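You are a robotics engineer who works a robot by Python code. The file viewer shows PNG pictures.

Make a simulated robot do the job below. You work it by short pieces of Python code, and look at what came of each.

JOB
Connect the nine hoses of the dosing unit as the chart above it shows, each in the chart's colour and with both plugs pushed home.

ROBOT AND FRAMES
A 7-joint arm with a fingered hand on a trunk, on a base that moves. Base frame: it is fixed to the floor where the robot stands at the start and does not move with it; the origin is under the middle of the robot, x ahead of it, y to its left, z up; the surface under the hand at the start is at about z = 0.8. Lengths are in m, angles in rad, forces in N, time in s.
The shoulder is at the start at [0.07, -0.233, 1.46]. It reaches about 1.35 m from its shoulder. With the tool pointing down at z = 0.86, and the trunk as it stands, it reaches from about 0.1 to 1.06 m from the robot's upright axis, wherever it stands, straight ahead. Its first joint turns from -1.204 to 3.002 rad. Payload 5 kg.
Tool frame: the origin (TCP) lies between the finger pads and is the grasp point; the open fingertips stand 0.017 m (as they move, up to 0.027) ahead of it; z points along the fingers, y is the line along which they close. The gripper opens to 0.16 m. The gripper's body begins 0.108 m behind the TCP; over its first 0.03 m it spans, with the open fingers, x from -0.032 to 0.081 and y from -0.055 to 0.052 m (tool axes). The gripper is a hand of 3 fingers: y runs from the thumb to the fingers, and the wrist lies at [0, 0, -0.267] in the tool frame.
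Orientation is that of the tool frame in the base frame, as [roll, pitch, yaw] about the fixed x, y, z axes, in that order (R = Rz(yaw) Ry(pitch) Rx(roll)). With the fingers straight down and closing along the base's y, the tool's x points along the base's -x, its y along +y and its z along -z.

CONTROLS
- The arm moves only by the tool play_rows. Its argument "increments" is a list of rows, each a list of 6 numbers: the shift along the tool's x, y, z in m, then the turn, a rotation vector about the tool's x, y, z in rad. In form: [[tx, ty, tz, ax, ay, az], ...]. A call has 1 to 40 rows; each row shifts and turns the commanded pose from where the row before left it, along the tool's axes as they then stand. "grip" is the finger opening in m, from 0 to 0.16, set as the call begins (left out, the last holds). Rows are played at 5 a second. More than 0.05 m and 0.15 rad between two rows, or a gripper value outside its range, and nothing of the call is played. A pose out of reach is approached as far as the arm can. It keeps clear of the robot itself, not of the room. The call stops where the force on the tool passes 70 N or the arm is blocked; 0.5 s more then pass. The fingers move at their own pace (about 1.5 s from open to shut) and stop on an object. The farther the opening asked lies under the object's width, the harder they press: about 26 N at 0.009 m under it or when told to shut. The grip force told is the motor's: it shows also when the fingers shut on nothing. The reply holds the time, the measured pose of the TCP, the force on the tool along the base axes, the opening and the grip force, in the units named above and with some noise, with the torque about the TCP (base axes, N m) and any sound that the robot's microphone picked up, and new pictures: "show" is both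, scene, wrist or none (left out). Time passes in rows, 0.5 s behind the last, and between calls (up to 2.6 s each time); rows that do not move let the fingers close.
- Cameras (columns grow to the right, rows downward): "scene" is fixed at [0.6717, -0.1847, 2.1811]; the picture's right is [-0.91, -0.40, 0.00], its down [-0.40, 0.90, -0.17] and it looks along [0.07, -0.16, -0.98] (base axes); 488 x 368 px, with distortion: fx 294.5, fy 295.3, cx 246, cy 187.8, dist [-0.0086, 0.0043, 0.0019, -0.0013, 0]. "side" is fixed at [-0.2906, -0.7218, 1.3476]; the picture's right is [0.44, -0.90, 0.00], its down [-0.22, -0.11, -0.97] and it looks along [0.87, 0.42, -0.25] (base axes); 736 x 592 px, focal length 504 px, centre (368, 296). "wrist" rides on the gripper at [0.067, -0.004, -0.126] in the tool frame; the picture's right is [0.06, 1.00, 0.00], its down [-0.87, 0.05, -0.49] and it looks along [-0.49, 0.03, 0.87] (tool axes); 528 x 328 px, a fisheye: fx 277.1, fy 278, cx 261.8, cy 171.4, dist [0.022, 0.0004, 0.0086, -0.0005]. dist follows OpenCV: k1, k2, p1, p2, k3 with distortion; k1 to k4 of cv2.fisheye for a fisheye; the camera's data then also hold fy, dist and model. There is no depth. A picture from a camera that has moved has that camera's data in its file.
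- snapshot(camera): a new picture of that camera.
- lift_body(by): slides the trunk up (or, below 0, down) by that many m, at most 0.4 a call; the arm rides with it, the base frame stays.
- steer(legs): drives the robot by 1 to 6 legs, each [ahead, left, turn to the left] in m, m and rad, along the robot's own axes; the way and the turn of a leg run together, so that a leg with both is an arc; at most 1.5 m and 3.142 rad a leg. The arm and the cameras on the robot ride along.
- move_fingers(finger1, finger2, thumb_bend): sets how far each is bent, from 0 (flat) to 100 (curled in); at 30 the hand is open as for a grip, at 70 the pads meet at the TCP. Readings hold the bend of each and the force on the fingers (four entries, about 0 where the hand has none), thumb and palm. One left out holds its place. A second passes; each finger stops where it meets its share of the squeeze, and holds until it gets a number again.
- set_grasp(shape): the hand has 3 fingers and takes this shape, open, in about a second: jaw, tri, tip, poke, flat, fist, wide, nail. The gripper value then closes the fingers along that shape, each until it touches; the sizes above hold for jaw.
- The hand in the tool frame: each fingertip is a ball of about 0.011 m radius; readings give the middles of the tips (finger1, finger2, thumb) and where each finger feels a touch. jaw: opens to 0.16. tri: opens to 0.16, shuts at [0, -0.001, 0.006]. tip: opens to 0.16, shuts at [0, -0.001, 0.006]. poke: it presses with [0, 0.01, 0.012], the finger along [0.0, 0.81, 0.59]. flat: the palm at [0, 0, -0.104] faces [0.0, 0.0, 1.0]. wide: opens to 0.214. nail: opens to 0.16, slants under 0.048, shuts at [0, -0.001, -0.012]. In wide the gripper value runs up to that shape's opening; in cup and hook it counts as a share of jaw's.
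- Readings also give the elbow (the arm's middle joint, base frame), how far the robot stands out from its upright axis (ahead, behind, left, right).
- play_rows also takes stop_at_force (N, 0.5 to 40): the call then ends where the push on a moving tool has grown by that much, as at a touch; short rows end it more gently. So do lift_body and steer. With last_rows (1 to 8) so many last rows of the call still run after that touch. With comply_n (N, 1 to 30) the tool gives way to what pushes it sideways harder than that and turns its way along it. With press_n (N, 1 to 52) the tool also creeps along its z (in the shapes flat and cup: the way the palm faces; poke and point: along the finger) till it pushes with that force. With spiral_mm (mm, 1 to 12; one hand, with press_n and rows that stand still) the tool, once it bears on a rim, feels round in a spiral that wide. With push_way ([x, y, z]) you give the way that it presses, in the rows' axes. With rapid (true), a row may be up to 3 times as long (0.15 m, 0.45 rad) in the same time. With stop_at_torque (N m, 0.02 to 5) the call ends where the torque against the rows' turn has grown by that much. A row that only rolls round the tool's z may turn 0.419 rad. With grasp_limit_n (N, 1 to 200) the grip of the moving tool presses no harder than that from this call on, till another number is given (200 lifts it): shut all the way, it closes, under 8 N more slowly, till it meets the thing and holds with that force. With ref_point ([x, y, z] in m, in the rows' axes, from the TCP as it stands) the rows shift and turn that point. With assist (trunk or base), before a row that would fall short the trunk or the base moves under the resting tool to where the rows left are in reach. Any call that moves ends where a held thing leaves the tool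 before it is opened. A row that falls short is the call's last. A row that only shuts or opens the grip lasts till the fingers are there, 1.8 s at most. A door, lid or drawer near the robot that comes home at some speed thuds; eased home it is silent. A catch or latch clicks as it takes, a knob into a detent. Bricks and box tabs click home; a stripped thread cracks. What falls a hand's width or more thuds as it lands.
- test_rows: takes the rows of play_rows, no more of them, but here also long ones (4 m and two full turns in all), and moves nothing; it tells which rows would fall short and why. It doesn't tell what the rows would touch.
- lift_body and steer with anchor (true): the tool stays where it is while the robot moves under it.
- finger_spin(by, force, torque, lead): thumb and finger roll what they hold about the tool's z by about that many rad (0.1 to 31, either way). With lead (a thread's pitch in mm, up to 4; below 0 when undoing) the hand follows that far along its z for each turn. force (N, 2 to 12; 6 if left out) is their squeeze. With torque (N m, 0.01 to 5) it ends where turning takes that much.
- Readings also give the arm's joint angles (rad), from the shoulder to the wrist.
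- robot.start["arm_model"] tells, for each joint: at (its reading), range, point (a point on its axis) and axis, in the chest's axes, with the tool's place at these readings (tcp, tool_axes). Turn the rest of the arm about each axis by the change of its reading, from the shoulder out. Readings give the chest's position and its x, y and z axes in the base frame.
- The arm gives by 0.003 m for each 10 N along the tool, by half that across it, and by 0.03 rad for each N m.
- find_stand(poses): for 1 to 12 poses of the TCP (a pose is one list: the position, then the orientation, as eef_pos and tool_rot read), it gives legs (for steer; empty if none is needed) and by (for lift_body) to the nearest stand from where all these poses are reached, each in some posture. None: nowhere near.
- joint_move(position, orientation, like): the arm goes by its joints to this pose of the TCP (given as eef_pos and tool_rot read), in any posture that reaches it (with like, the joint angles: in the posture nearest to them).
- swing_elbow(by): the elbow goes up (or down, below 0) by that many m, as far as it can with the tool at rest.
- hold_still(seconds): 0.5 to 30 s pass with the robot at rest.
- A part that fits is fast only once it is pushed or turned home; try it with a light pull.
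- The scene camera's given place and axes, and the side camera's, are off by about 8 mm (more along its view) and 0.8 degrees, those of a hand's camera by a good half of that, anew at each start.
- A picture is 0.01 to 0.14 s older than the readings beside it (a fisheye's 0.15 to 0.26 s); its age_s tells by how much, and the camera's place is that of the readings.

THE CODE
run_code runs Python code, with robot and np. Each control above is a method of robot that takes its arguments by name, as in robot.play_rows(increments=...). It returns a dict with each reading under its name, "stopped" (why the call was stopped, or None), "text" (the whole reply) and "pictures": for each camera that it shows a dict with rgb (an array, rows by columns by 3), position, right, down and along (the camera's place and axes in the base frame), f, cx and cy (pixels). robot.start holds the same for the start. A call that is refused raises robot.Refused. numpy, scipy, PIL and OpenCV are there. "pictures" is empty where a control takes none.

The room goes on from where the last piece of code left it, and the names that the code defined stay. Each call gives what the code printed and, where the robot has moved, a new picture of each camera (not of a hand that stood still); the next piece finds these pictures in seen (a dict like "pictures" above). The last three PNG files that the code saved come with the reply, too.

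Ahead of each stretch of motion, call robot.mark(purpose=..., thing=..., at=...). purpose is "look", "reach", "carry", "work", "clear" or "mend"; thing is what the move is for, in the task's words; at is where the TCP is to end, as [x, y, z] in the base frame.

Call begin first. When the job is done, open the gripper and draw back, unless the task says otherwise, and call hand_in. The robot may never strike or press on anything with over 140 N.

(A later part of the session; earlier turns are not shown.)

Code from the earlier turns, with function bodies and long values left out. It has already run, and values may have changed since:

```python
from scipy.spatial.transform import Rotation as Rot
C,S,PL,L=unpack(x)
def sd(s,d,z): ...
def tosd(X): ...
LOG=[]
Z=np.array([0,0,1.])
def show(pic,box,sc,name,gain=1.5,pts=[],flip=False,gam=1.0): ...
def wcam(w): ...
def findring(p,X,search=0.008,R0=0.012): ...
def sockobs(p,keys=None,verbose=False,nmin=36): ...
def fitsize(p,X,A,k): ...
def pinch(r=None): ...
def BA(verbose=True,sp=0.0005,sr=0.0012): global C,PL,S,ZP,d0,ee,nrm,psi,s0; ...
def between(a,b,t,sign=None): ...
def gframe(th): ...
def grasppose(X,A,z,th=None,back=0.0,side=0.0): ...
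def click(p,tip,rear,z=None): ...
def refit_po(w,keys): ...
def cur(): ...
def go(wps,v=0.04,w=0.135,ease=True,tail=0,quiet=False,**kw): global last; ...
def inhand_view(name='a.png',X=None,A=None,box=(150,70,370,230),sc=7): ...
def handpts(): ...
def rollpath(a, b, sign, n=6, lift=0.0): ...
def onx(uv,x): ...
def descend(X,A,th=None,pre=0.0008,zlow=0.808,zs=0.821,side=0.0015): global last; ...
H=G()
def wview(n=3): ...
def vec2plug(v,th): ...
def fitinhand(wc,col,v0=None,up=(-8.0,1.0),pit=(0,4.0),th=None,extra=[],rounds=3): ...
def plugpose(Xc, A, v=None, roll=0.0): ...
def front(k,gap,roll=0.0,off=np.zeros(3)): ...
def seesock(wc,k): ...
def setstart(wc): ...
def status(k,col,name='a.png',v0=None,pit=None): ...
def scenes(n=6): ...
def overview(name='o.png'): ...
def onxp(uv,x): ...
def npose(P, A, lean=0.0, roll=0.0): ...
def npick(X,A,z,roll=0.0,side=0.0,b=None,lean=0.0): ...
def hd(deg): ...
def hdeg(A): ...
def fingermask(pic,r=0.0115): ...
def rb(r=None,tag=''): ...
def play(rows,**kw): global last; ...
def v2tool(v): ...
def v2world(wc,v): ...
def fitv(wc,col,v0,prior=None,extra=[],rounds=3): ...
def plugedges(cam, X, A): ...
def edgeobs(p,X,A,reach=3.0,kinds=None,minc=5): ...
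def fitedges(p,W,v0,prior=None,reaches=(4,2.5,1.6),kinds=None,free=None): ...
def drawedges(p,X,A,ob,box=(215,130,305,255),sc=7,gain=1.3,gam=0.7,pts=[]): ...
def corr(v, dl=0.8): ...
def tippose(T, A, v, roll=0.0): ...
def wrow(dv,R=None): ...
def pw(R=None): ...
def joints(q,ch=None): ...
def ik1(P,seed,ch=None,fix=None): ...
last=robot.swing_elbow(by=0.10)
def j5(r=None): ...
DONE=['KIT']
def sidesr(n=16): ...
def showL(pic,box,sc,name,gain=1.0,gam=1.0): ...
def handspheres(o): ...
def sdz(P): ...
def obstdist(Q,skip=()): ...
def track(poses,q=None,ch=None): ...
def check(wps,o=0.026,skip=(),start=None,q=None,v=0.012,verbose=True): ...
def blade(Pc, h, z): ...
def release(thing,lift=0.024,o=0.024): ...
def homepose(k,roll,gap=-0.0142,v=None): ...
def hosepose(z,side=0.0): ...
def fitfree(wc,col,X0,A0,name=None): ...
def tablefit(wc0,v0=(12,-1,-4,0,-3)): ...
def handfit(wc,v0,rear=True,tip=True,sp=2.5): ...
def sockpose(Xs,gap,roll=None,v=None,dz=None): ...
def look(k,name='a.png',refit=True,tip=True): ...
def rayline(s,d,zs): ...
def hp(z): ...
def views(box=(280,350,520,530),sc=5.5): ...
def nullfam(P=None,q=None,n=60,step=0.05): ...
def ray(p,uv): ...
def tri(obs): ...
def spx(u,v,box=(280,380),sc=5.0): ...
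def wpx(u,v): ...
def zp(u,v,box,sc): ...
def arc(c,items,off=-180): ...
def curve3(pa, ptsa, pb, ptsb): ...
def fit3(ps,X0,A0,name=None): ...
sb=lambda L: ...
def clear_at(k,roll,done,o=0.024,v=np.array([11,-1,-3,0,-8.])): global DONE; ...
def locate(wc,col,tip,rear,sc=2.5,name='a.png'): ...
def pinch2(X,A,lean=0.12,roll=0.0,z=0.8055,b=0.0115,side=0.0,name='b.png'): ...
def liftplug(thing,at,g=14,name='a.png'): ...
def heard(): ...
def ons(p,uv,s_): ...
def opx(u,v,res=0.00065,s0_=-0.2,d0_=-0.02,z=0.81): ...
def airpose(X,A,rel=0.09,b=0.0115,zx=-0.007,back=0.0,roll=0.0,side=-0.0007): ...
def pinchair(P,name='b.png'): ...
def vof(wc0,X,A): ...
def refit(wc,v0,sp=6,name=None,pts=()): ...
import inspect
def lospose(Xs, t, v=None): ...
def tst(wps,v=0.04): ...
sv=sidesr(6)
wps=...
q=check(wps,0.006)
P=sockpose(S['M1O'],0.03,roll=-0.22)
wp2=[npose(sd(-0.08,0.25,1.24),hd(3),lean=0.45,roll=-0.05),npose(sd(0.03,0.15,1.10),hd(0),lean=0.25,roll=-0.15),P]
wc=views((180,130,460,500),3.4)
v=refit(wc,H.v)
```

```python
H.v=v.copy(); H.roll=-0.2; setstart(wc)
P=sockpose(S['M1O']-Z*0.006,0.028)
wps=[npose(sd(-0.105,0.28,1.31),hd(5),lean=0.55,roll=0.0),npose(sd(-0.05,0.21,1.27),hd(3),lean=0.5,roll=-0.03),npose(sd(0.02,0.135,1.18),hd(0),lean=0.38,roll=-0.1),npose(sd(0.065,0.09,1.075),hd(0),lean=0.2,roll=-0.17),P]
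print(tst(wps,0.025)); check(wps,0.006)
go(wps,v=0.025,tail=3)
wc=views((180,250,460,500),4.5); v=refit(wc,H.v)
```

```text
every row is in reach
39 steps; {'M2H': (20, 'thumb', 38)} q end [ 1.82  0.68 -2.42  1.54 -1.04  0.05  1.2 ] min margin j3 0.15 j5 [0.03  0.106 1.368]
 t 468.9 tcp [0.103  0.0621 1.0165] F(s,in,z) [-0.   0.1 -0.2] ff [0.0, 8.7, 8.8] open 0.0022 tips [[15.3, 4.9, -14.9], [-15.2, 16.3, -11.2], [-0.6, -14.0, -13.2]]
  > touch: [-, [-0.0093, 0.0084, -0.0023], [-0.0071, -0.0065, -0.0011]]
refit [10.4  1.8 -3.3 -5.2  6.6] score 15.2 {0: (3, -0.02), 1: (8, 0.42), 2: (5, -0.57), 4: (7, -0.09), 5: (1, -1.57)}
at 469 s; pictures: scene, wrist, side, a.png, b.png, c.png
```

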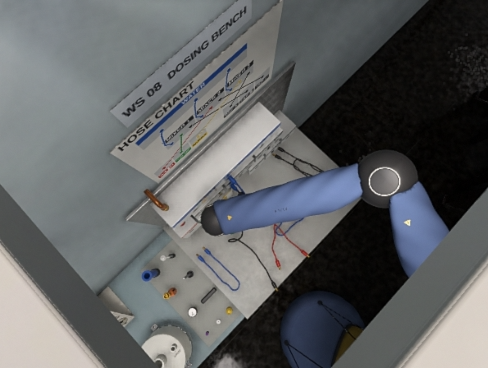

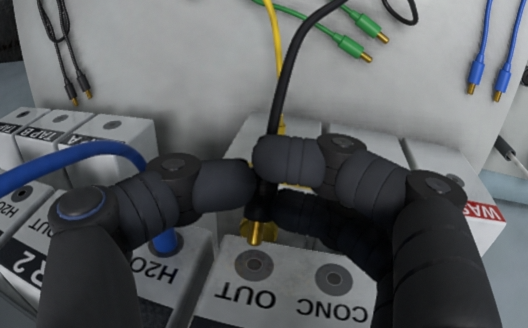

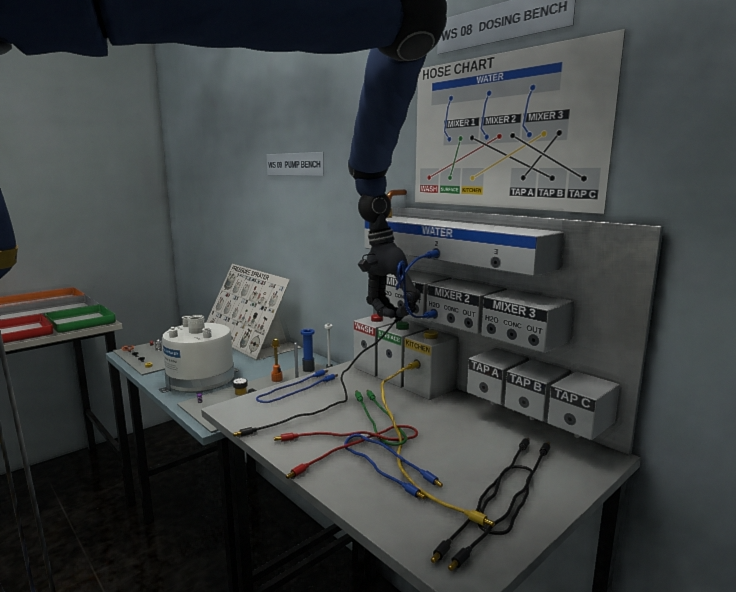

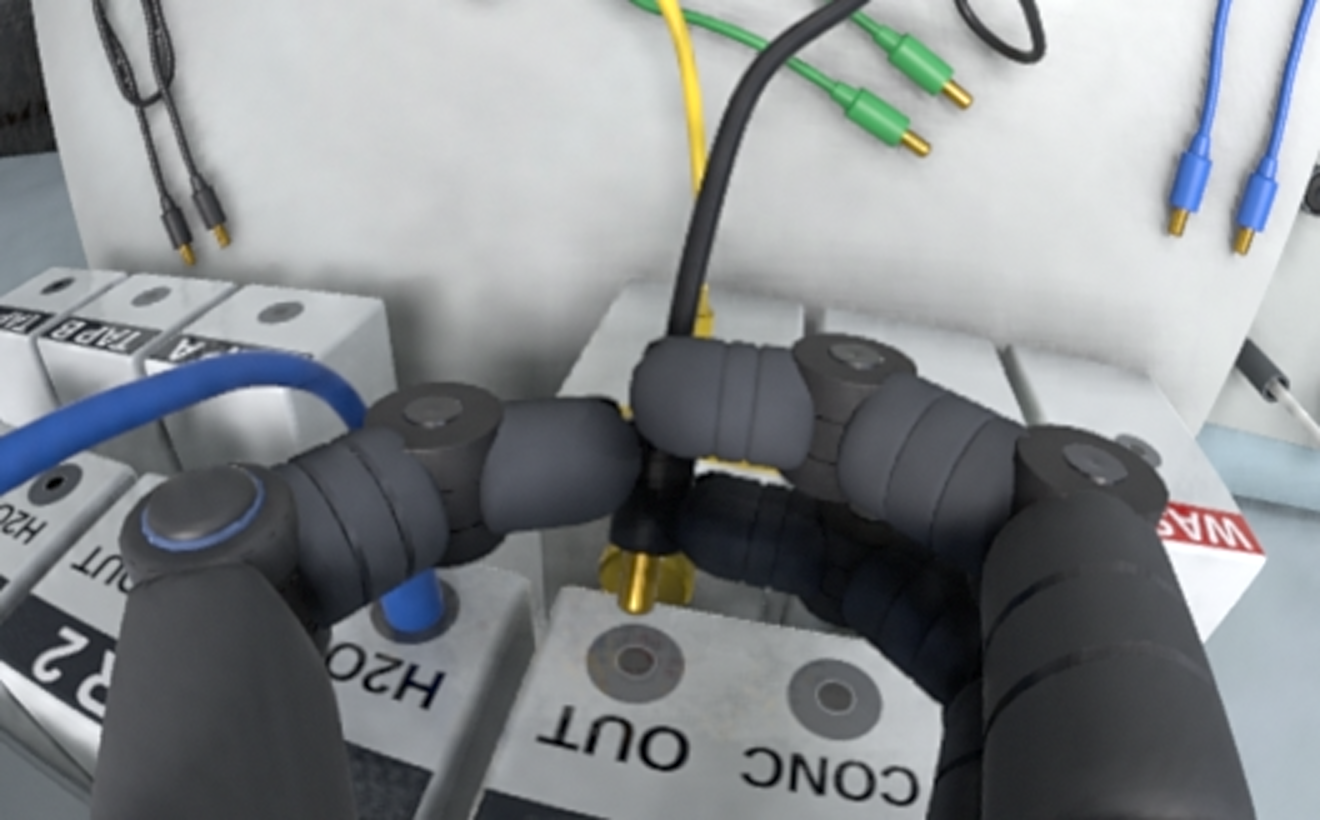

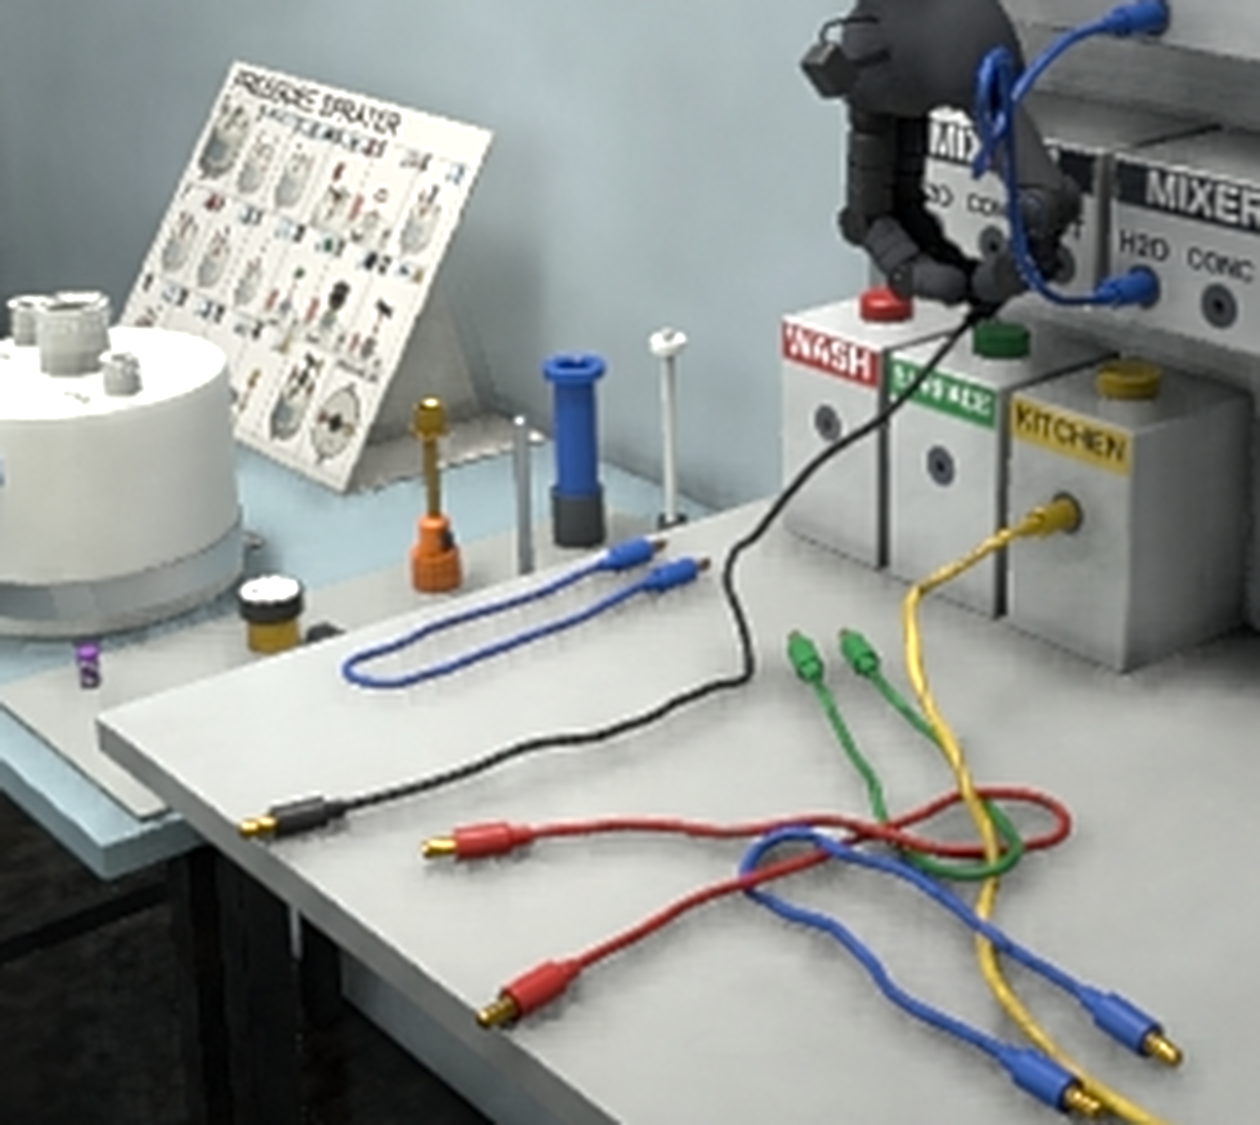

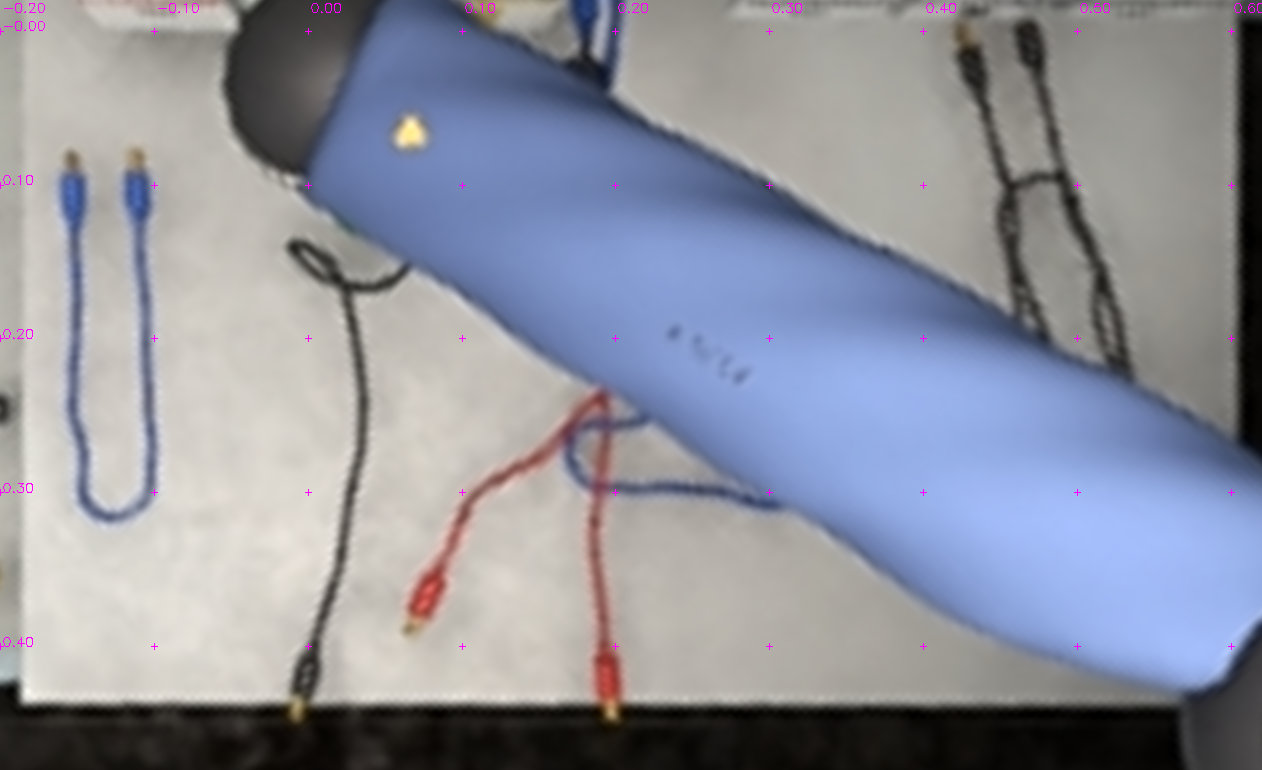

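```python
wc=wview(6); show(wc,(215,110,315,290),6.5,'a.png',2.2,gam=0.55)
sv=sidesr(10); showL(sv,(360,290,430,345),16,'b.png',2.2,0.6)
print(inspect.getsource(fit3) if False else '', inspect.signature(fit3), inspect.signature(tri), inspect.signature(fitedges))
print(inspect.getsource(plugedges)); print(last['text'])
```

```text
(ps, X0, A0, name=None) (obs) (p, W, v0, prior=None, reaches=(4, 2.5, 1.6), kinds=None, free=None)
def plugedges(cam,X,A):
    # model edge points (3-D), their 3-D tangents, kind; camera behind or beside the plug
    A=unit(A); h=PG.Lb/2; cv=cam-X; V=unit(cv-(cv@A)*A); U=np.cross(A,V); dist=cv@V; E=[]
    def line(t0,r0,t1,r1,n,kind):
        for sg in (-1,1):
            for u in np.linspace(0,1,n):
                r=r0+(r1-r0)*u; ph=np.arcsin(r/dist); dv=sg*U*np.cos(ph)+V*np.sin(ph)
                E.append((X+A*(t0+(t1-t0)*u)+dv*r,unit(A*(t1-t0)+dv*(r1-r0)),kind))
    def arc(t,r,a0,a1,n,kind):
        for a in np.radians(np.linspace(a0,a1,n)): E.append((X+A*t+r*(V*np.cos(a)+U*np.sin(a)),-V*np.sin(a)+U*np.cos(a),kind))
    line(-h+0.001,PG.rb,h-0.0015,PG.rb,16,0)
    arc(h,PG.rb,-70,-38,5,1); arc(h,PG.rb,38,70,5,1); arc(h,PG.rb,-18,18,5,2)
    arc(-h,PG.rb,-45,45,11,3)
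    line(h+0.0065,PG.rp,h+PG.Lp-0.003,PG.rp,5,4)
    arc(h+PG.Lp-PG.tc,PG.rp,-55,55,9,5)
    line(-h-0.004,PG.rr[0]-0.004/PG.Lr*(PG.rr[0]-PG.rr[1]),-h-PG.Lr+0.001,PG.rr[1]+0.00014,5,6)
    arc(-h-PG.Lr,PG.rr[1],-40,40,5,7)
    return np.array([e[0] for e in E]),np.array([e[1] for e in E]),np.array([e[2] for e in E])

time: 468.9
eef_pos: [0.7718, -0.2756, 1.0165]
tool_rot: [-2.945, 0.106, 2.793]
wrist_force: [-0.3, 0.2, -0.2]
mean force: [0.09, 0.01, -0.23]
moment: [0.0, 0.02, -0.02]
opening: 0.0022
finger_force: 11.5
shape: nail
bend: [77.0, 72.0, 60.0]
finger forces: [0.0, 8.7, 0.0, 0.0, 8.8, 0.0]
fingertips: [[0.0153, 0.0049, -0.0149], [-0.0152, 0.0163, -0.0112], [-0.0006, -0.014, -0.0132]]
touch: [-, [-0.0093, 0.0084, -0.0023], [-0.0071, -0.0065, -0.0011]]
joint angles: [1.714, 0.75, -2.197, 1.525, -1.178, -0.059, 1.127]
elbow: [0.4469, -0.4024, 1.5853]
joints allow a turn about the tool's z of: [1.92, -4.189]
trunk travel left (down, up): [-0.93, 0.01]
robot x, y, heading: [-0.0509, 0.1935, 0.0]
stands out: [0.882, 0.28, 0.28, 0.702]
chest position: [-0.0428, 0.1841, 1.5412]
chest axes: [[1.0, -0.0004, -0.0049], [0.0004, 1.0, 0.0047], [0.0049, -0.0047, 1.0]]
at 469 s; pictures: a.png, b.png
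```

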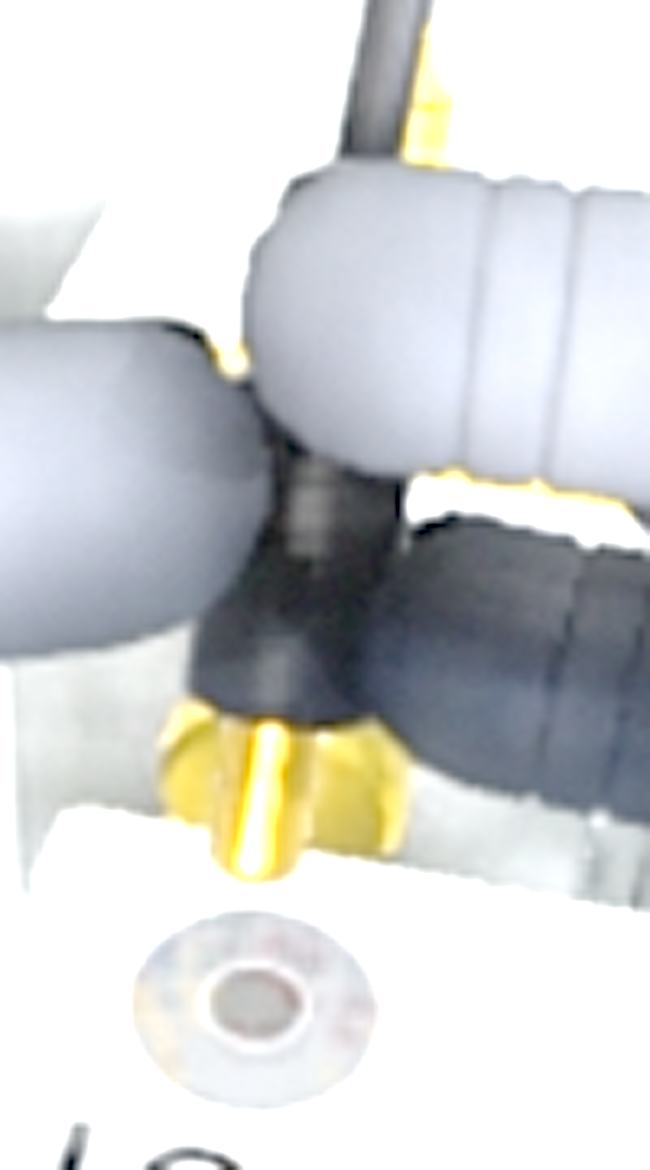

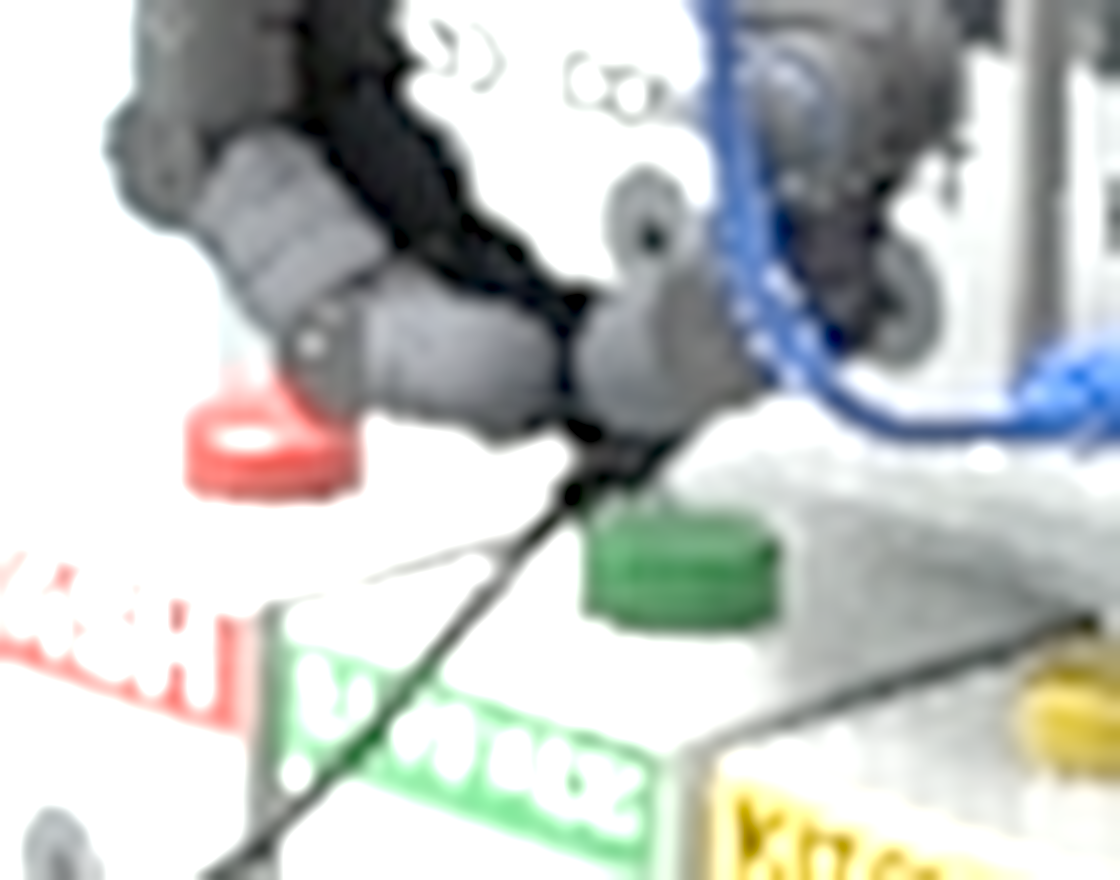

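```python
setstart(wc)
wps=[npose(sd(0.07,0.10,1.045),hd(18),lean=0.15,roll=-0.12),npose(sd(0.0,0.165,1.055),hd(70),lean=0.2),npose(sd(-0.06,0.26,1.0),hd(125),lean=0.15),npose(sd(-0.08,0.345,0.9),hd(158),lean=0.08),npose(sd(-0.085,0.378,0.826),hd(165),lean=0.0)]
print(tst(wps,0.03)); check(wps,0.006)
robot.mark(purpose='mend',thing='first black hose, laid aside after its plug tipped in the fingers',at=[float(x) for x in wps[-1][0]])
go(wps,v=0.03,tail=3)
wc=views((180,300,460,500),4.5)
```

```text
every row is in reach
43 steps; {} q end [ 1.57  0.44 -2.46  1.89 -0.71 -0.24 -1.17] min margin j3 0.11 j5 [-0.088  0.355  1.184]
 t 471.3 tcp [0.0173 0.1467 1.0539] F(s,in,z) [ 0.6  0.3 -0.9] ff [0.1, 0.1, 0.0] open 0.0 tips [[15.5, 5.2, -13.9], [-15.0, 5.8, -14.0], [-0.6, -6.4, -15.7]]
  > stopped in row 10: the held thing left the tool; the commanded pose is now the measured one
at 472 s; pictures: scene, wrist, side, a.png, b.png, c.png
```

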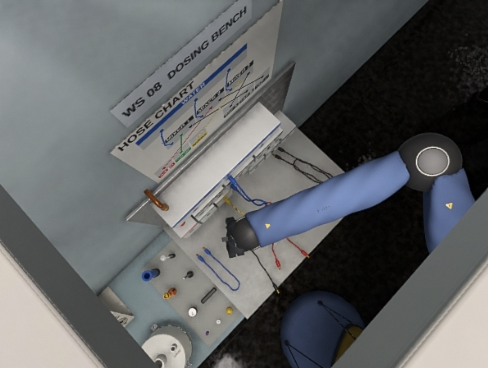

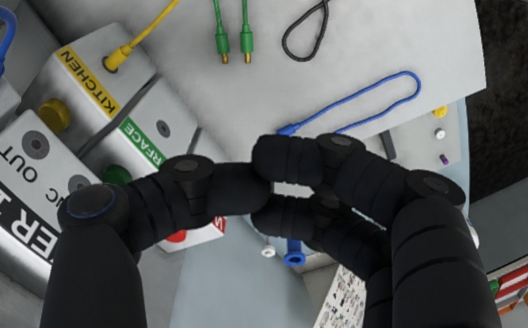

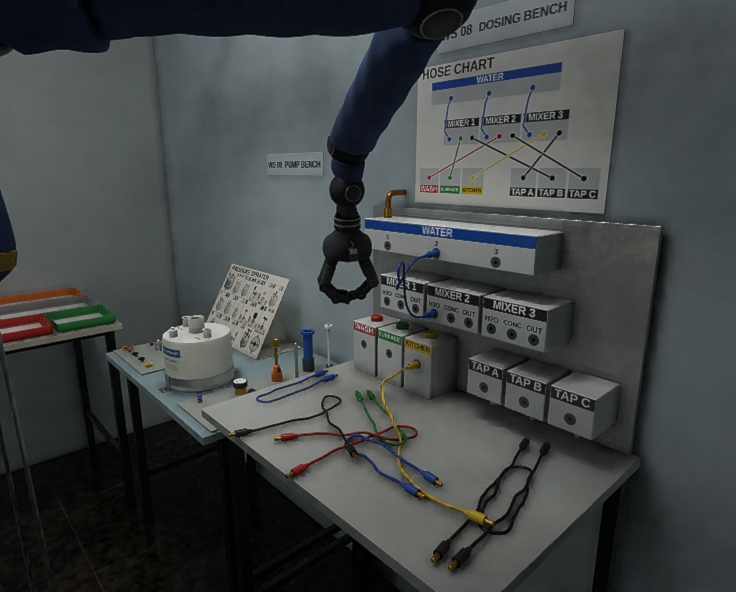

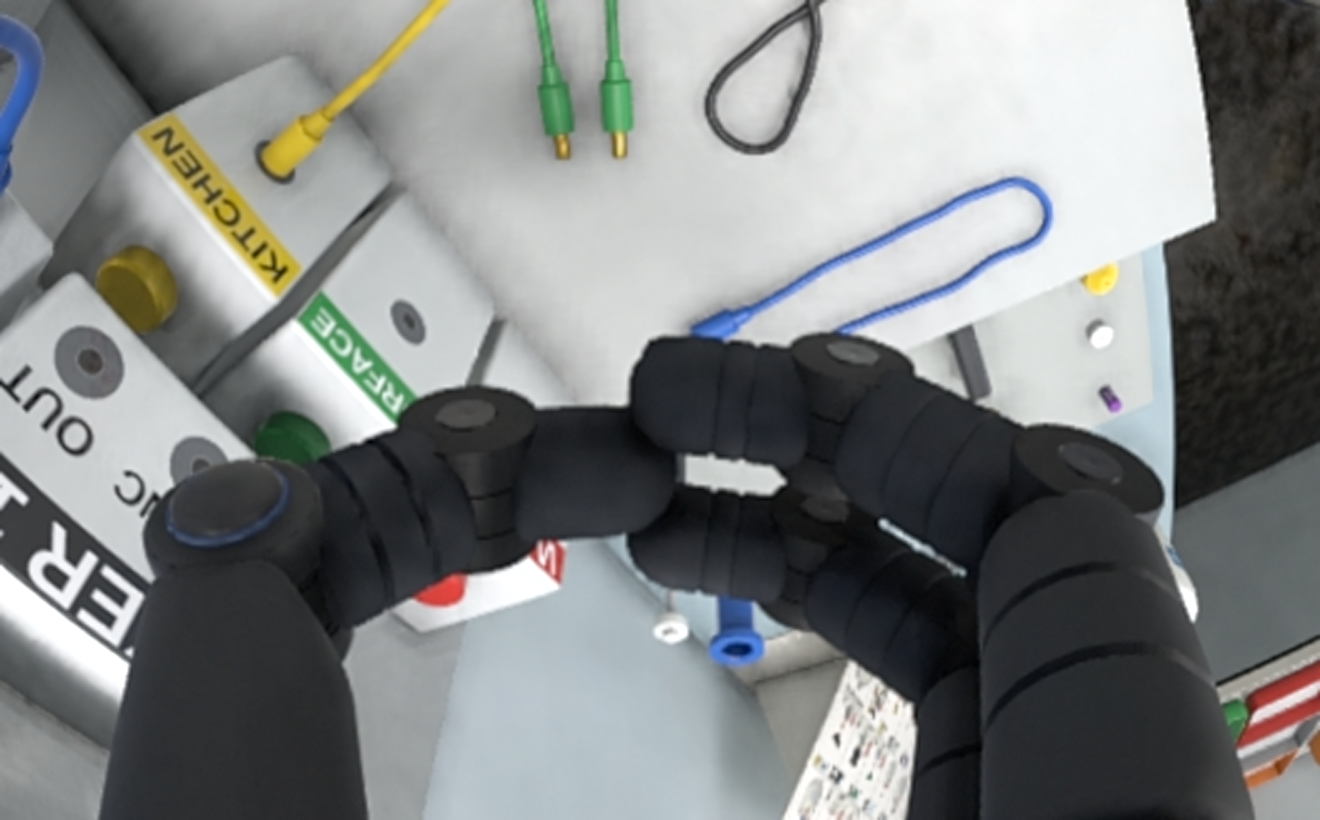

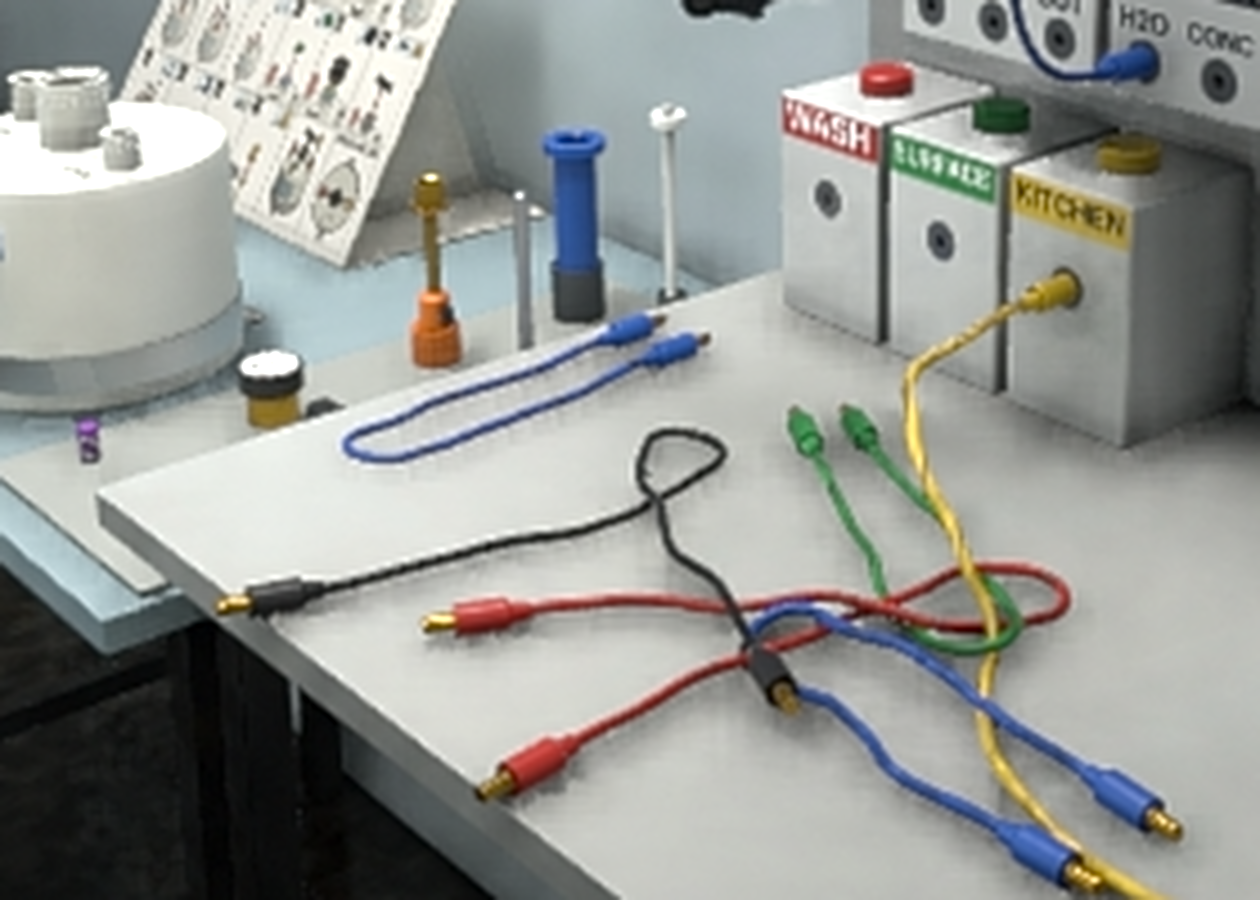

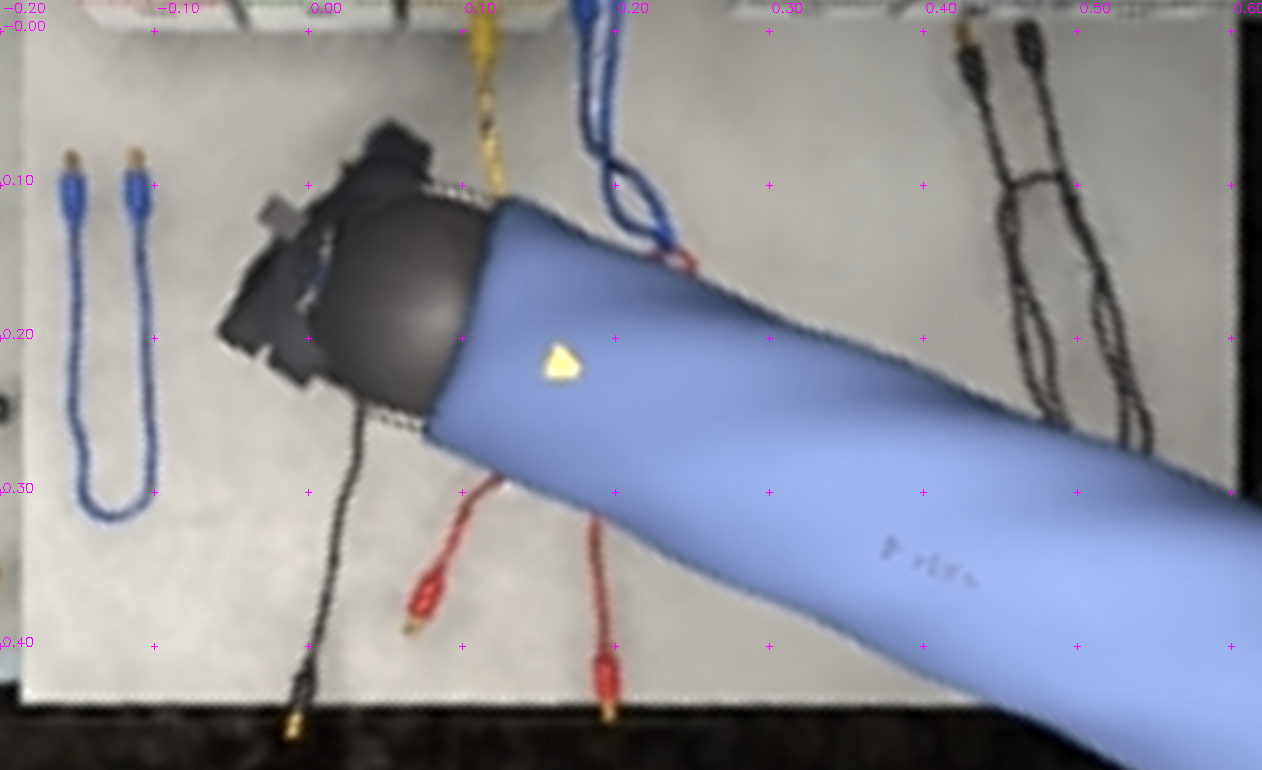

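```python
rows=[]
for r in LOG:
    if r.get('shape')!='nail' or 'touch' not in r: continue
    t=r['touch']; tips=np.array(r['fingertips'])*1000; ff=np.array(r['finger forces'])[[0,1,4]]
    p=tosd(np.array(r['eef_pos'])); R=Rot.from_euler('xyz',r['tool_rot']).as_matrix()
    if ff.max()<0.8: continue
    try: tt=[None if (x is None or isinstance(x,str)) else np.array(x)*1000 for x in t]
    except Exception as e: print(t); break
    rows.append((r['time'],p,np.degrees(np.arcsin(-R[2,0])),np.degrees(np.arcsin(R[2,1])),tips,tt,ff,r['wrist_force'][2]))
print(len(rows))
for T,p,ln,ro,tips,tt,ff,fz in rows:
    s='%5.1f z%.4f d%.3f ln%5.1f ro%5.1f Fz%5.1f|'%(T,p[2],p[1],ln,ro,fz)
    for i in range(3):
        s+=' y%5.1f z%5.1f '%(tips[i,1],tips[i,2])+('t(%5.1f %5.1f %5.1f)'%tuple(tt[i]) if i<len(tt) and tt[i] is not None else 't(      -        )')+'%4.1f|'%ff[i]
    if 'nailrows' not in globals(): pass
    if T<175 or (T>330 and T<425): print(s)
```

```text
77
111.6 z0.8013 d0.302 ln  0.1 ro  0.0 Fz  2.8| y  7.9 z-12.3 t( 11.3  -0.5  -7.9) 1.7| y 12.6 z-11.6 t(-15.4   5.1  -8.4) 2.0| y-19.1 z-12.6 t(  0.4  -9.7  -8.7) 6.3|
112.9 z0.8282 d0.303 ln  0.1 ro  0.0 Fz -0.9| y  8.0 z-10.6 t(  9.3   1.2  -3.2) 1.8| y 12.6 z-11.6 t(-18.1   5.9  -2.2) 1.8| y-18.3 z-13.3 t( -2.6  -9.1  -3.0) 4.2|
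114.0 z0.8281 d0.303 ln  0.1 ro  0.0 Fz -0.3| y  8.0 z-10.6 t(  8.4   0.9  -2.3) 4.5| y 12.0 z-11.4 t(-16.1   4.6  -0.7) 5.0| y-18.0 z-12.1 t( -4.9 -10.6  -2.2)10.0|
119.2 z0.8815 d0.046 ln  9.3 ro -0.4 Fz  0.3| y  8.4 z -9.6 t(  8.6   1.5  -1.2) 6.4| y 12.0 z-11.4 t(-16.9   5.2  -0.3) 6.6| y-18.0 z-12.1 t( -3.4  -9.4  -0.7)13.4|
125.2 z0.8803 d0.039 ln  9.3 ro  0.3 Fz -0.3| y  8.4 z -9.6 t(  9.1  -0.2  -0.9) 6.7| y 12.0 z-11.4 t(-15.6   5.1  -0.8) 6.6| y-18.0 z-12.1 t( -2.4 -10.4  -0.4)14.0|
127.0 z0.8845 d0.039 ln  9.4 ro  0.3 Fz -0.4| y  8.4 z -9.6 t(  9.3  -0.2  -0.3) 6.4| y 12.0 z-11.4 t(-15.8   4.4  -1.3) 6.9| y-18.0 z-12.1 t( -2.7  -9.5  -2.6)13.8|
128.2 z0.8837 d0.035 ln  9.4 ro  0.3 Fz -0.4| y  7.5 z -9.8 t(  9.2   0.2  -1.3) 6.4| y 12.0 z-11.4 t(-16.3   5.4  -1.4) 7.1| y-18.0 z-12.1 t( -3.0 -10.5  -1.9)14.0|
130.1 z0.8834 d0.036 ln  9.4 ro  0.3 Fz  0.4| y  7.5 z -9.8 t(  9.6  -0.1  -0.9) 6.5| y 12.0 z-11.4 t(-15.3   5.5  -1.1) 7.7| y-18.0 z-12.1 t( -3.2 -10.4  -1.8)14.4|
131.8 z0.8835 d0.031 ln  9.4 ro  0.3 Fz  0.9| y  7.5 z -9.8 t(  8.5  -0.7  -1.1) 9.2| y 12.0 z-11.4 t(-16.9   5.2   0.2)11.5| y-18.0 z-12.1 t( -2.4 -11.2  -0.9)20.6|
133.7 z0.8829 d0.028 ln  9.4 ro  0.3 Fz  1.1| y  7.5 z -9.8 t(  9.7   0.9  -0.3) 9.1| y 12.0 z-11.4 t(-16.0   5.4  -1.4)11.1| y-18.0 z-12.1 t( -3.1 -10.9  -0.8)20.8|
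135.3 z0.8833 d0.025 ln  9.4 ro  0.4 Fz  0.5| y  7.5 z -9.8 t(  8.4   0.0  -0.9) 9.6| y 12.0 z-11.4 t(-14.9   4.4  -0.5)10.8| y-18.0 z-12.1 t( -3.9 -10.7  -0.4)21.4|
333.5 z0.8159 d0.264 ln  3.6 ro  9.9 Fz 18.4| y 17.4 z-12.3 t( 17.2  43.2  -9.3)18.2| y 16.9 z-12.2 t(      -        ) 0.0| y-18.9 z-13.5 t(      -        ) 0.0|
334.8 z0.8097 d0.266 ln  4.1 ro  8.6 Fz  1.0| y 16.0 z-10.3 t( 14.9   9.1  -0.3) 1.2| y  3.8 z-10.4 t(      -        ) 0.0| y -8.6 z-13.2 t(  0.3  -1.1  -6.0) 2.8|
335.2 z0.8101 d0.266 ln  4.1 ro  8.5 Fz  1.1| y 15.0 z-13.1 t( 20.3   6.8  -3.9) 1.5| y  3.8 z-10.4 t(      -        ) 0.1| y -7.9 z-13.7 t(      -        ) 0.0|
341.1 z0.8088 d0.265 ln  2.6 ro  5.4 Fz  1.6| y 10.9 z-11.6 t( 20.6   5.1  -2.4) 1.0| y  9.3 z-10.0 t(      -        ) 0.1| y-13.0 z-12.1 t(      -        ) 0.1|
341.8 z0.8085 d0.265 ln  2.6 ro  5.4 Fz  0.3| y  7.9 z-10.1 t( 18.9   1.0  -3.8) 3.1| y  9.7 z-11.0 t(      -        ) 0.0| y-12.2 z-13.1 t(  7.3  -5.8  -6.6) 0.3|
345.5 z0.8342 d0.119 ln  0.2 ro  0.1 Fz -0.4| y  7.9 z-10.1 t( 18.9   1.4  -3.0) 2.9| y  9.7 z-11.0 t(      -        ) 0.1| y-12.2 z-13.1 t(      -        ) 0.3|
346.8 z0.8144 d0.116 ln  5.6 ro -0.3 Fz  0.3| y  7.9 z-10.1 t( 19.1   1.0  -2.8) 2.9| y  9.7 z-11.0 t(      -        ) 0.0| y-12.2 z-13.1 t(      -        ) 0.2|
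360.4 z0.8067 d0.184 ln  6.0 ro -0.1 Fz  2.3| y  6.7 z-11.4 t( 11.0  -1.2  -8.0) 0.5| y 14.6 z-11.4 t(      -        ) 0.1| y-20.0 z-13.0 t( -1.7 -10.8  -6.4) 1.3|
361.3 z0.8069 d0.184 ln  6.0 ro -0.2 Fz  1.5| y  6.7 z-11.4 t( 10.5  -0.2  -8.3) 1.4| y 14.8 z-10.5 t(-20.8   8.0  -0.3) 2.9| y-17.4 z-12.9 t( -1.8 -10.1  -5.1) 5.8|
362.5 z0.8336 d0.185 ln  6.0 ro -0.2 Fz  0.6| y  6.7 z-11.4 t( 10.3   0.0  -8.2) 1.5| y 13.6 z-10.8 t(-20.9   6.9  -1.3) 2.4| y-17.4 z-12.9 t( -2.3 -10.5  -4.8) 5.7|
363.8 z0.8528 d0.185 ln  6.0 ro -0.2 Fz -0.1| y  6.7 z-11.4 t(  9.7   1.0  -7.5) 2.5| y 13.4 z-12.1 t(-20.7   7.0  -2.5) 4.4| y-16.9 z-13.1 t( -2.5 -10.0  -4.0)10.0|
368.5 z1.2342 d0.282 ln 26.2 ro -0.2 Fz -0.7| y  6.7 z-11.4 t(  8.9   0.7  -7.4) 2.4| y 13.0 z-11.2 t(-14.7   5.8  -0.4) 5.3| y-17.2 z-12.2 t( -2.4  -8.5  -2.4)10.9|
379.2 z1.0244 d0.066 ln 15.2 ro  0.2 Fz -0.3| y  5.7 z-11.3 t(  9.5  -0.5  -4.7) 4.1| y 13.0 z-11.2 t(-13.5   6.5  -0.6) 4.8| y-16.6 z-11.1 t( -3.5 -10.6  -1.6) 8.9|
380.8 z1.0226 d0.041 ln 17.8 ro -0.1 Fz -0.7| y  5.7 z-11.3 t(  8.8  -0.1  -3.8) 4.8| y 13.0 z-11.2 t(-12.6   5.5  -0.3) 4.7| y-16.6 z-11.1 t( -3.6 -11.1  -1.4) 8.9|
381.6 z1.0225 d0.039 ln 18.2 ro  0.1 Fz -0.2| y  5.3 z-11.4 t(  8.5  -0.8  -3.6) 7.1| y 13.0 z-11.2 t(-11.3   6.2  -1.3) 5.8| y-16.6 z-11.1 t( -2.0  -9.9  -1.8)10.9|
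382.9 z1.0221 d0.039 ln 18.2 ro  0.0 Fz -0.5| y  5.3 z-11.4 t(  8.7  -1.5  -4.0) 7.5| y 13.0 z-11.2 t(-13.2   5.9  -1.2) 6.0| y-16.6 z-11.1 t( -3.4 -10.7  -3.1)12.0|
384.2 z1.0262 d0.041 ln 18.3 ro  0.1 Fz -1.0| y  5.3 z-11.4 t(  9.7  -2.3  -3.6) 7.2| y 13.0 z-11.2 t(-13.2   6.0  -1.6) 5.8| y-16.6 z-11.1 t( -2.2 -10.2  -2.6)11.6|
385.4 z1.0255 d0.037 ln 18.2 ro  0.0 Fz -0.5| y  5.3 z-11.4 t(  9.8  -1.6  -4.1) 6.9| y 13.0 z-11.2 t(-14.0   5.4  -2.0) 5.1| y-16.6 z-11.1 t( -3.2  -9.7  -1.6)12.0|
387.3 z1.0252 d0.032 ln 18.3 ro  0.0 Fz -1.0| y  5.3 z-11.4 t(  8.6  -2.0  -4.3) 8.6| y 13.0 z-11.2 t(-13.6   5.6  -1.8) 6.7| y-16.6 z-11.1 t( -3.2  -9.9  -2.2)16.5|
389.6 z1.0243 d0.026 ln 18.3 ro -0.0 Fz  1.5| y  4.1 z-11.1 t(  8.5  -2.3  -3.4)11.2| y 12.3 z-12.1 t(-13.9   6.6  -2.3)11.5| y-16.6 z-11.1 t( -2.8  -9.9  -2.3)21.4|
390.5 z1.0236 d0.026 ln 18.3 ro  0.0 Fz  1.5| y  4.1 z-11.1 t(  8.3  -1.9  -4.0)11.9| y 12.3 z-12.1 t(-14.6   5.4  -2.3)12.1| y-16.6 z-11.1 t( -3.6  -9.8  -1.6)21.9|
401.8 z0.8162 d0.177 ln-31.6 ro  0.5 Fz -0.1| y 12.7 z-12.3 t( 12.7   4.6 -10.2) 1.0| y 14.0 z-12.5 t(-13.7   6.1 -10.2) 2.5| y-19.2 z-12.9 t(  0.3  -8.9 -10.9) 3.6|
402.5 z0.8162 d0.177 ln-31.6 ro  0.5 Fz  0.4| y 12.7 z-12.3 t( 12.9   3.5 -11.1) 1.0| y 14.0 z-12.5 t(-13.6   5.6 -10.3) 2.9| y-18.2 z-12.7 t( -0.8  -8.7 -11.3) 3.8|
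403.0 z0.8162 d0.177 ln-31.6 ro  0.5 Fz  1.6| y 12.7 z-12.3 t( 12.9   4.0 -10.2) 1.0| y 13.6 z-10.6 t(-14.2   4.9 -10.6) 3.3| y-18.2 z-12.7 t( -0.8  -9.1 -10.6) 4.2|
403.7 z0.8162 d0.177 ln-31.6 ro  0.5 Fz  0.9| y 13.7 z-12.1 t( 13.0   5.0  -9.9) 1.0| y 13.6 z-10.6 t(-13.8   5.2  -9.6) 3.1| y-18.2 z-12.7 t( -1.0  -9.5 -11.0) 4.3|
405.0 z0.8434 d0.179 ln-31.6 ro  0.5 Fz -0.6| y 12.7 z-11.6 t( 12.6   3.8 -10.5) 2.5| y 13.2 z-10.8 t(-11.8   5.5  -3.8) 6.1| y-17.2 z-13.0 t( -2.7  -8.6  -6.3) 9.9|
409.2 z1.1616 d0.067 ln  6.1 ro -0.3 Fz -0.1| y 12.7 z-11.6 t( 12.2   3.7  -9.1) 2.5| y 13.2 z-10.8 t(-11.9   6.5  -4.7) 6.4| y-17.2 z-13.0 t( -3.4  -8.3  -6.2) 9.1|
410.6 z1.1715 d0.039 ln  9.2 ro  0.3 Fz -1.0| y 12.7 z-11.6 t( 11.9   4.4  -8.8) 2.4| y 13.2 z-10.8 t(-12.5   5.5  -4.1) 6.5| y-17.2 z-13.0 t( -3.8  -8.5  -6.2) 9.1|
413.4 z1.1656 d0.033 ln  9.3 ro  0.5 Fz  0.5| y 12.7 z-11.6 t( 10.1   4.1  -4.1) 3.6| y 13.2 z-10.8 t(-12.1   5.5  -4.5) 7.5| y-17.2 z-13.0 t( -4.6  -7.7  -3.3) 9.9|
413.8 z1.1656 d0.033 ln  9.3 ro  0.4 Fz -0.6| y 12.7 z-11.6 t(  9.5   3.6  -4.0) 3.5| y 13.2 z-10.8 t(-12.0   5.9  -3.8) 7.7| y-17.2 z-13.0 t( -5.7  -7.7  -3.3) 9.8|
415.4 z1.1675 d0.033 ln  8.9 ro  0.3 Fz -3.2| y 11.3 z-12.0 t(  9.9   4.0  -4.7) 4.8| y 13.2 z-10.8 t(-13.3   5.7  -3.8) 5.3| y-17.2 z-13.0 t( -5.9  -9.4  -3.1) 9.9|
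417.2 z1.1673 d0.028 ln  9.1 ro  0.3 Fz -1.6| y 11.3 z-12.0 t( 10.7   3.9  -4.9) 5.2| y 13.2 z-10.8 t(-13.8   5.8  -3.0) 7.7| y-17.2 z-13.0 t( -4.9  -8.3  -2.7)11.8|
419.8 z1.1672 d0.027 ln  8.9 ro  0.3 Fz -0.6| y 11.3 z-12.0 t( 10.7   3.8  -5.7) 8.3| y 13.2 z-10.8 t(-13.8   6.3  -2.6)11.2| y-15.8 z-12.7 t( -5.7  -8.0  -3.8)16.4|
422.0 z1.1674 d0.022 ln  8.9 ro  0.3 Fz -1.4| y 11.3 z-12.0 t( 10.8   3.8  -5.4) 9.5| y 13.2 z-10.8 t(-14.2   6.0  -2.1)11.4| y-15.8 z-12.7 t( -4.6  -8.5  -2.4)18.7|
at 472 s; pictures: none, as the robot has not moved
```

```python
X=sd(0.3745,0.2562,ZP); A=hd(-90)
P=npick(X,A,0.838,b=0.0128,lean=0.11,roll=-0.12)
wps=[npose(sd(0.09,0.24,1.03),hd(20),lean=0.15),npose(sd(0.25,0.285,0.96),hd(-45),lean=0.12,roll=-0.05),npose(sd(0.35,0.26,0.875),hd(-85),lean=0.11,roll=-0.12),P]
print(tst(wps)); check(wps)
robot.mark(purpose='reach',thing='top plug of the second blue hose',at=[float(x) for x in P[0]])
go(wps,v=0.04,tail=3,grip=0.023)
wc=views()
```

```text
every row is in reach
41 steps; {} q end [ 1.45  1.18 -2.2   1.64 -1.   -0.08  2.39] min margin j5 0.32 j5 [0.327 0.208 1.194]
 t 476.7 tcp [0.3598 0.2571 0.8386] F(s,in,z) [-0.3  0.1  0. ] ff [0.1, 0.0, 0.0] open 0.0222 tips [[15.3, 21.8, -11.8], [-15.0, 23.0, -12.1], [0.2, -23.8, -12.7]]
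at 477 s; pictures: scene, wrist, side, a.png, b.png, c.png
```

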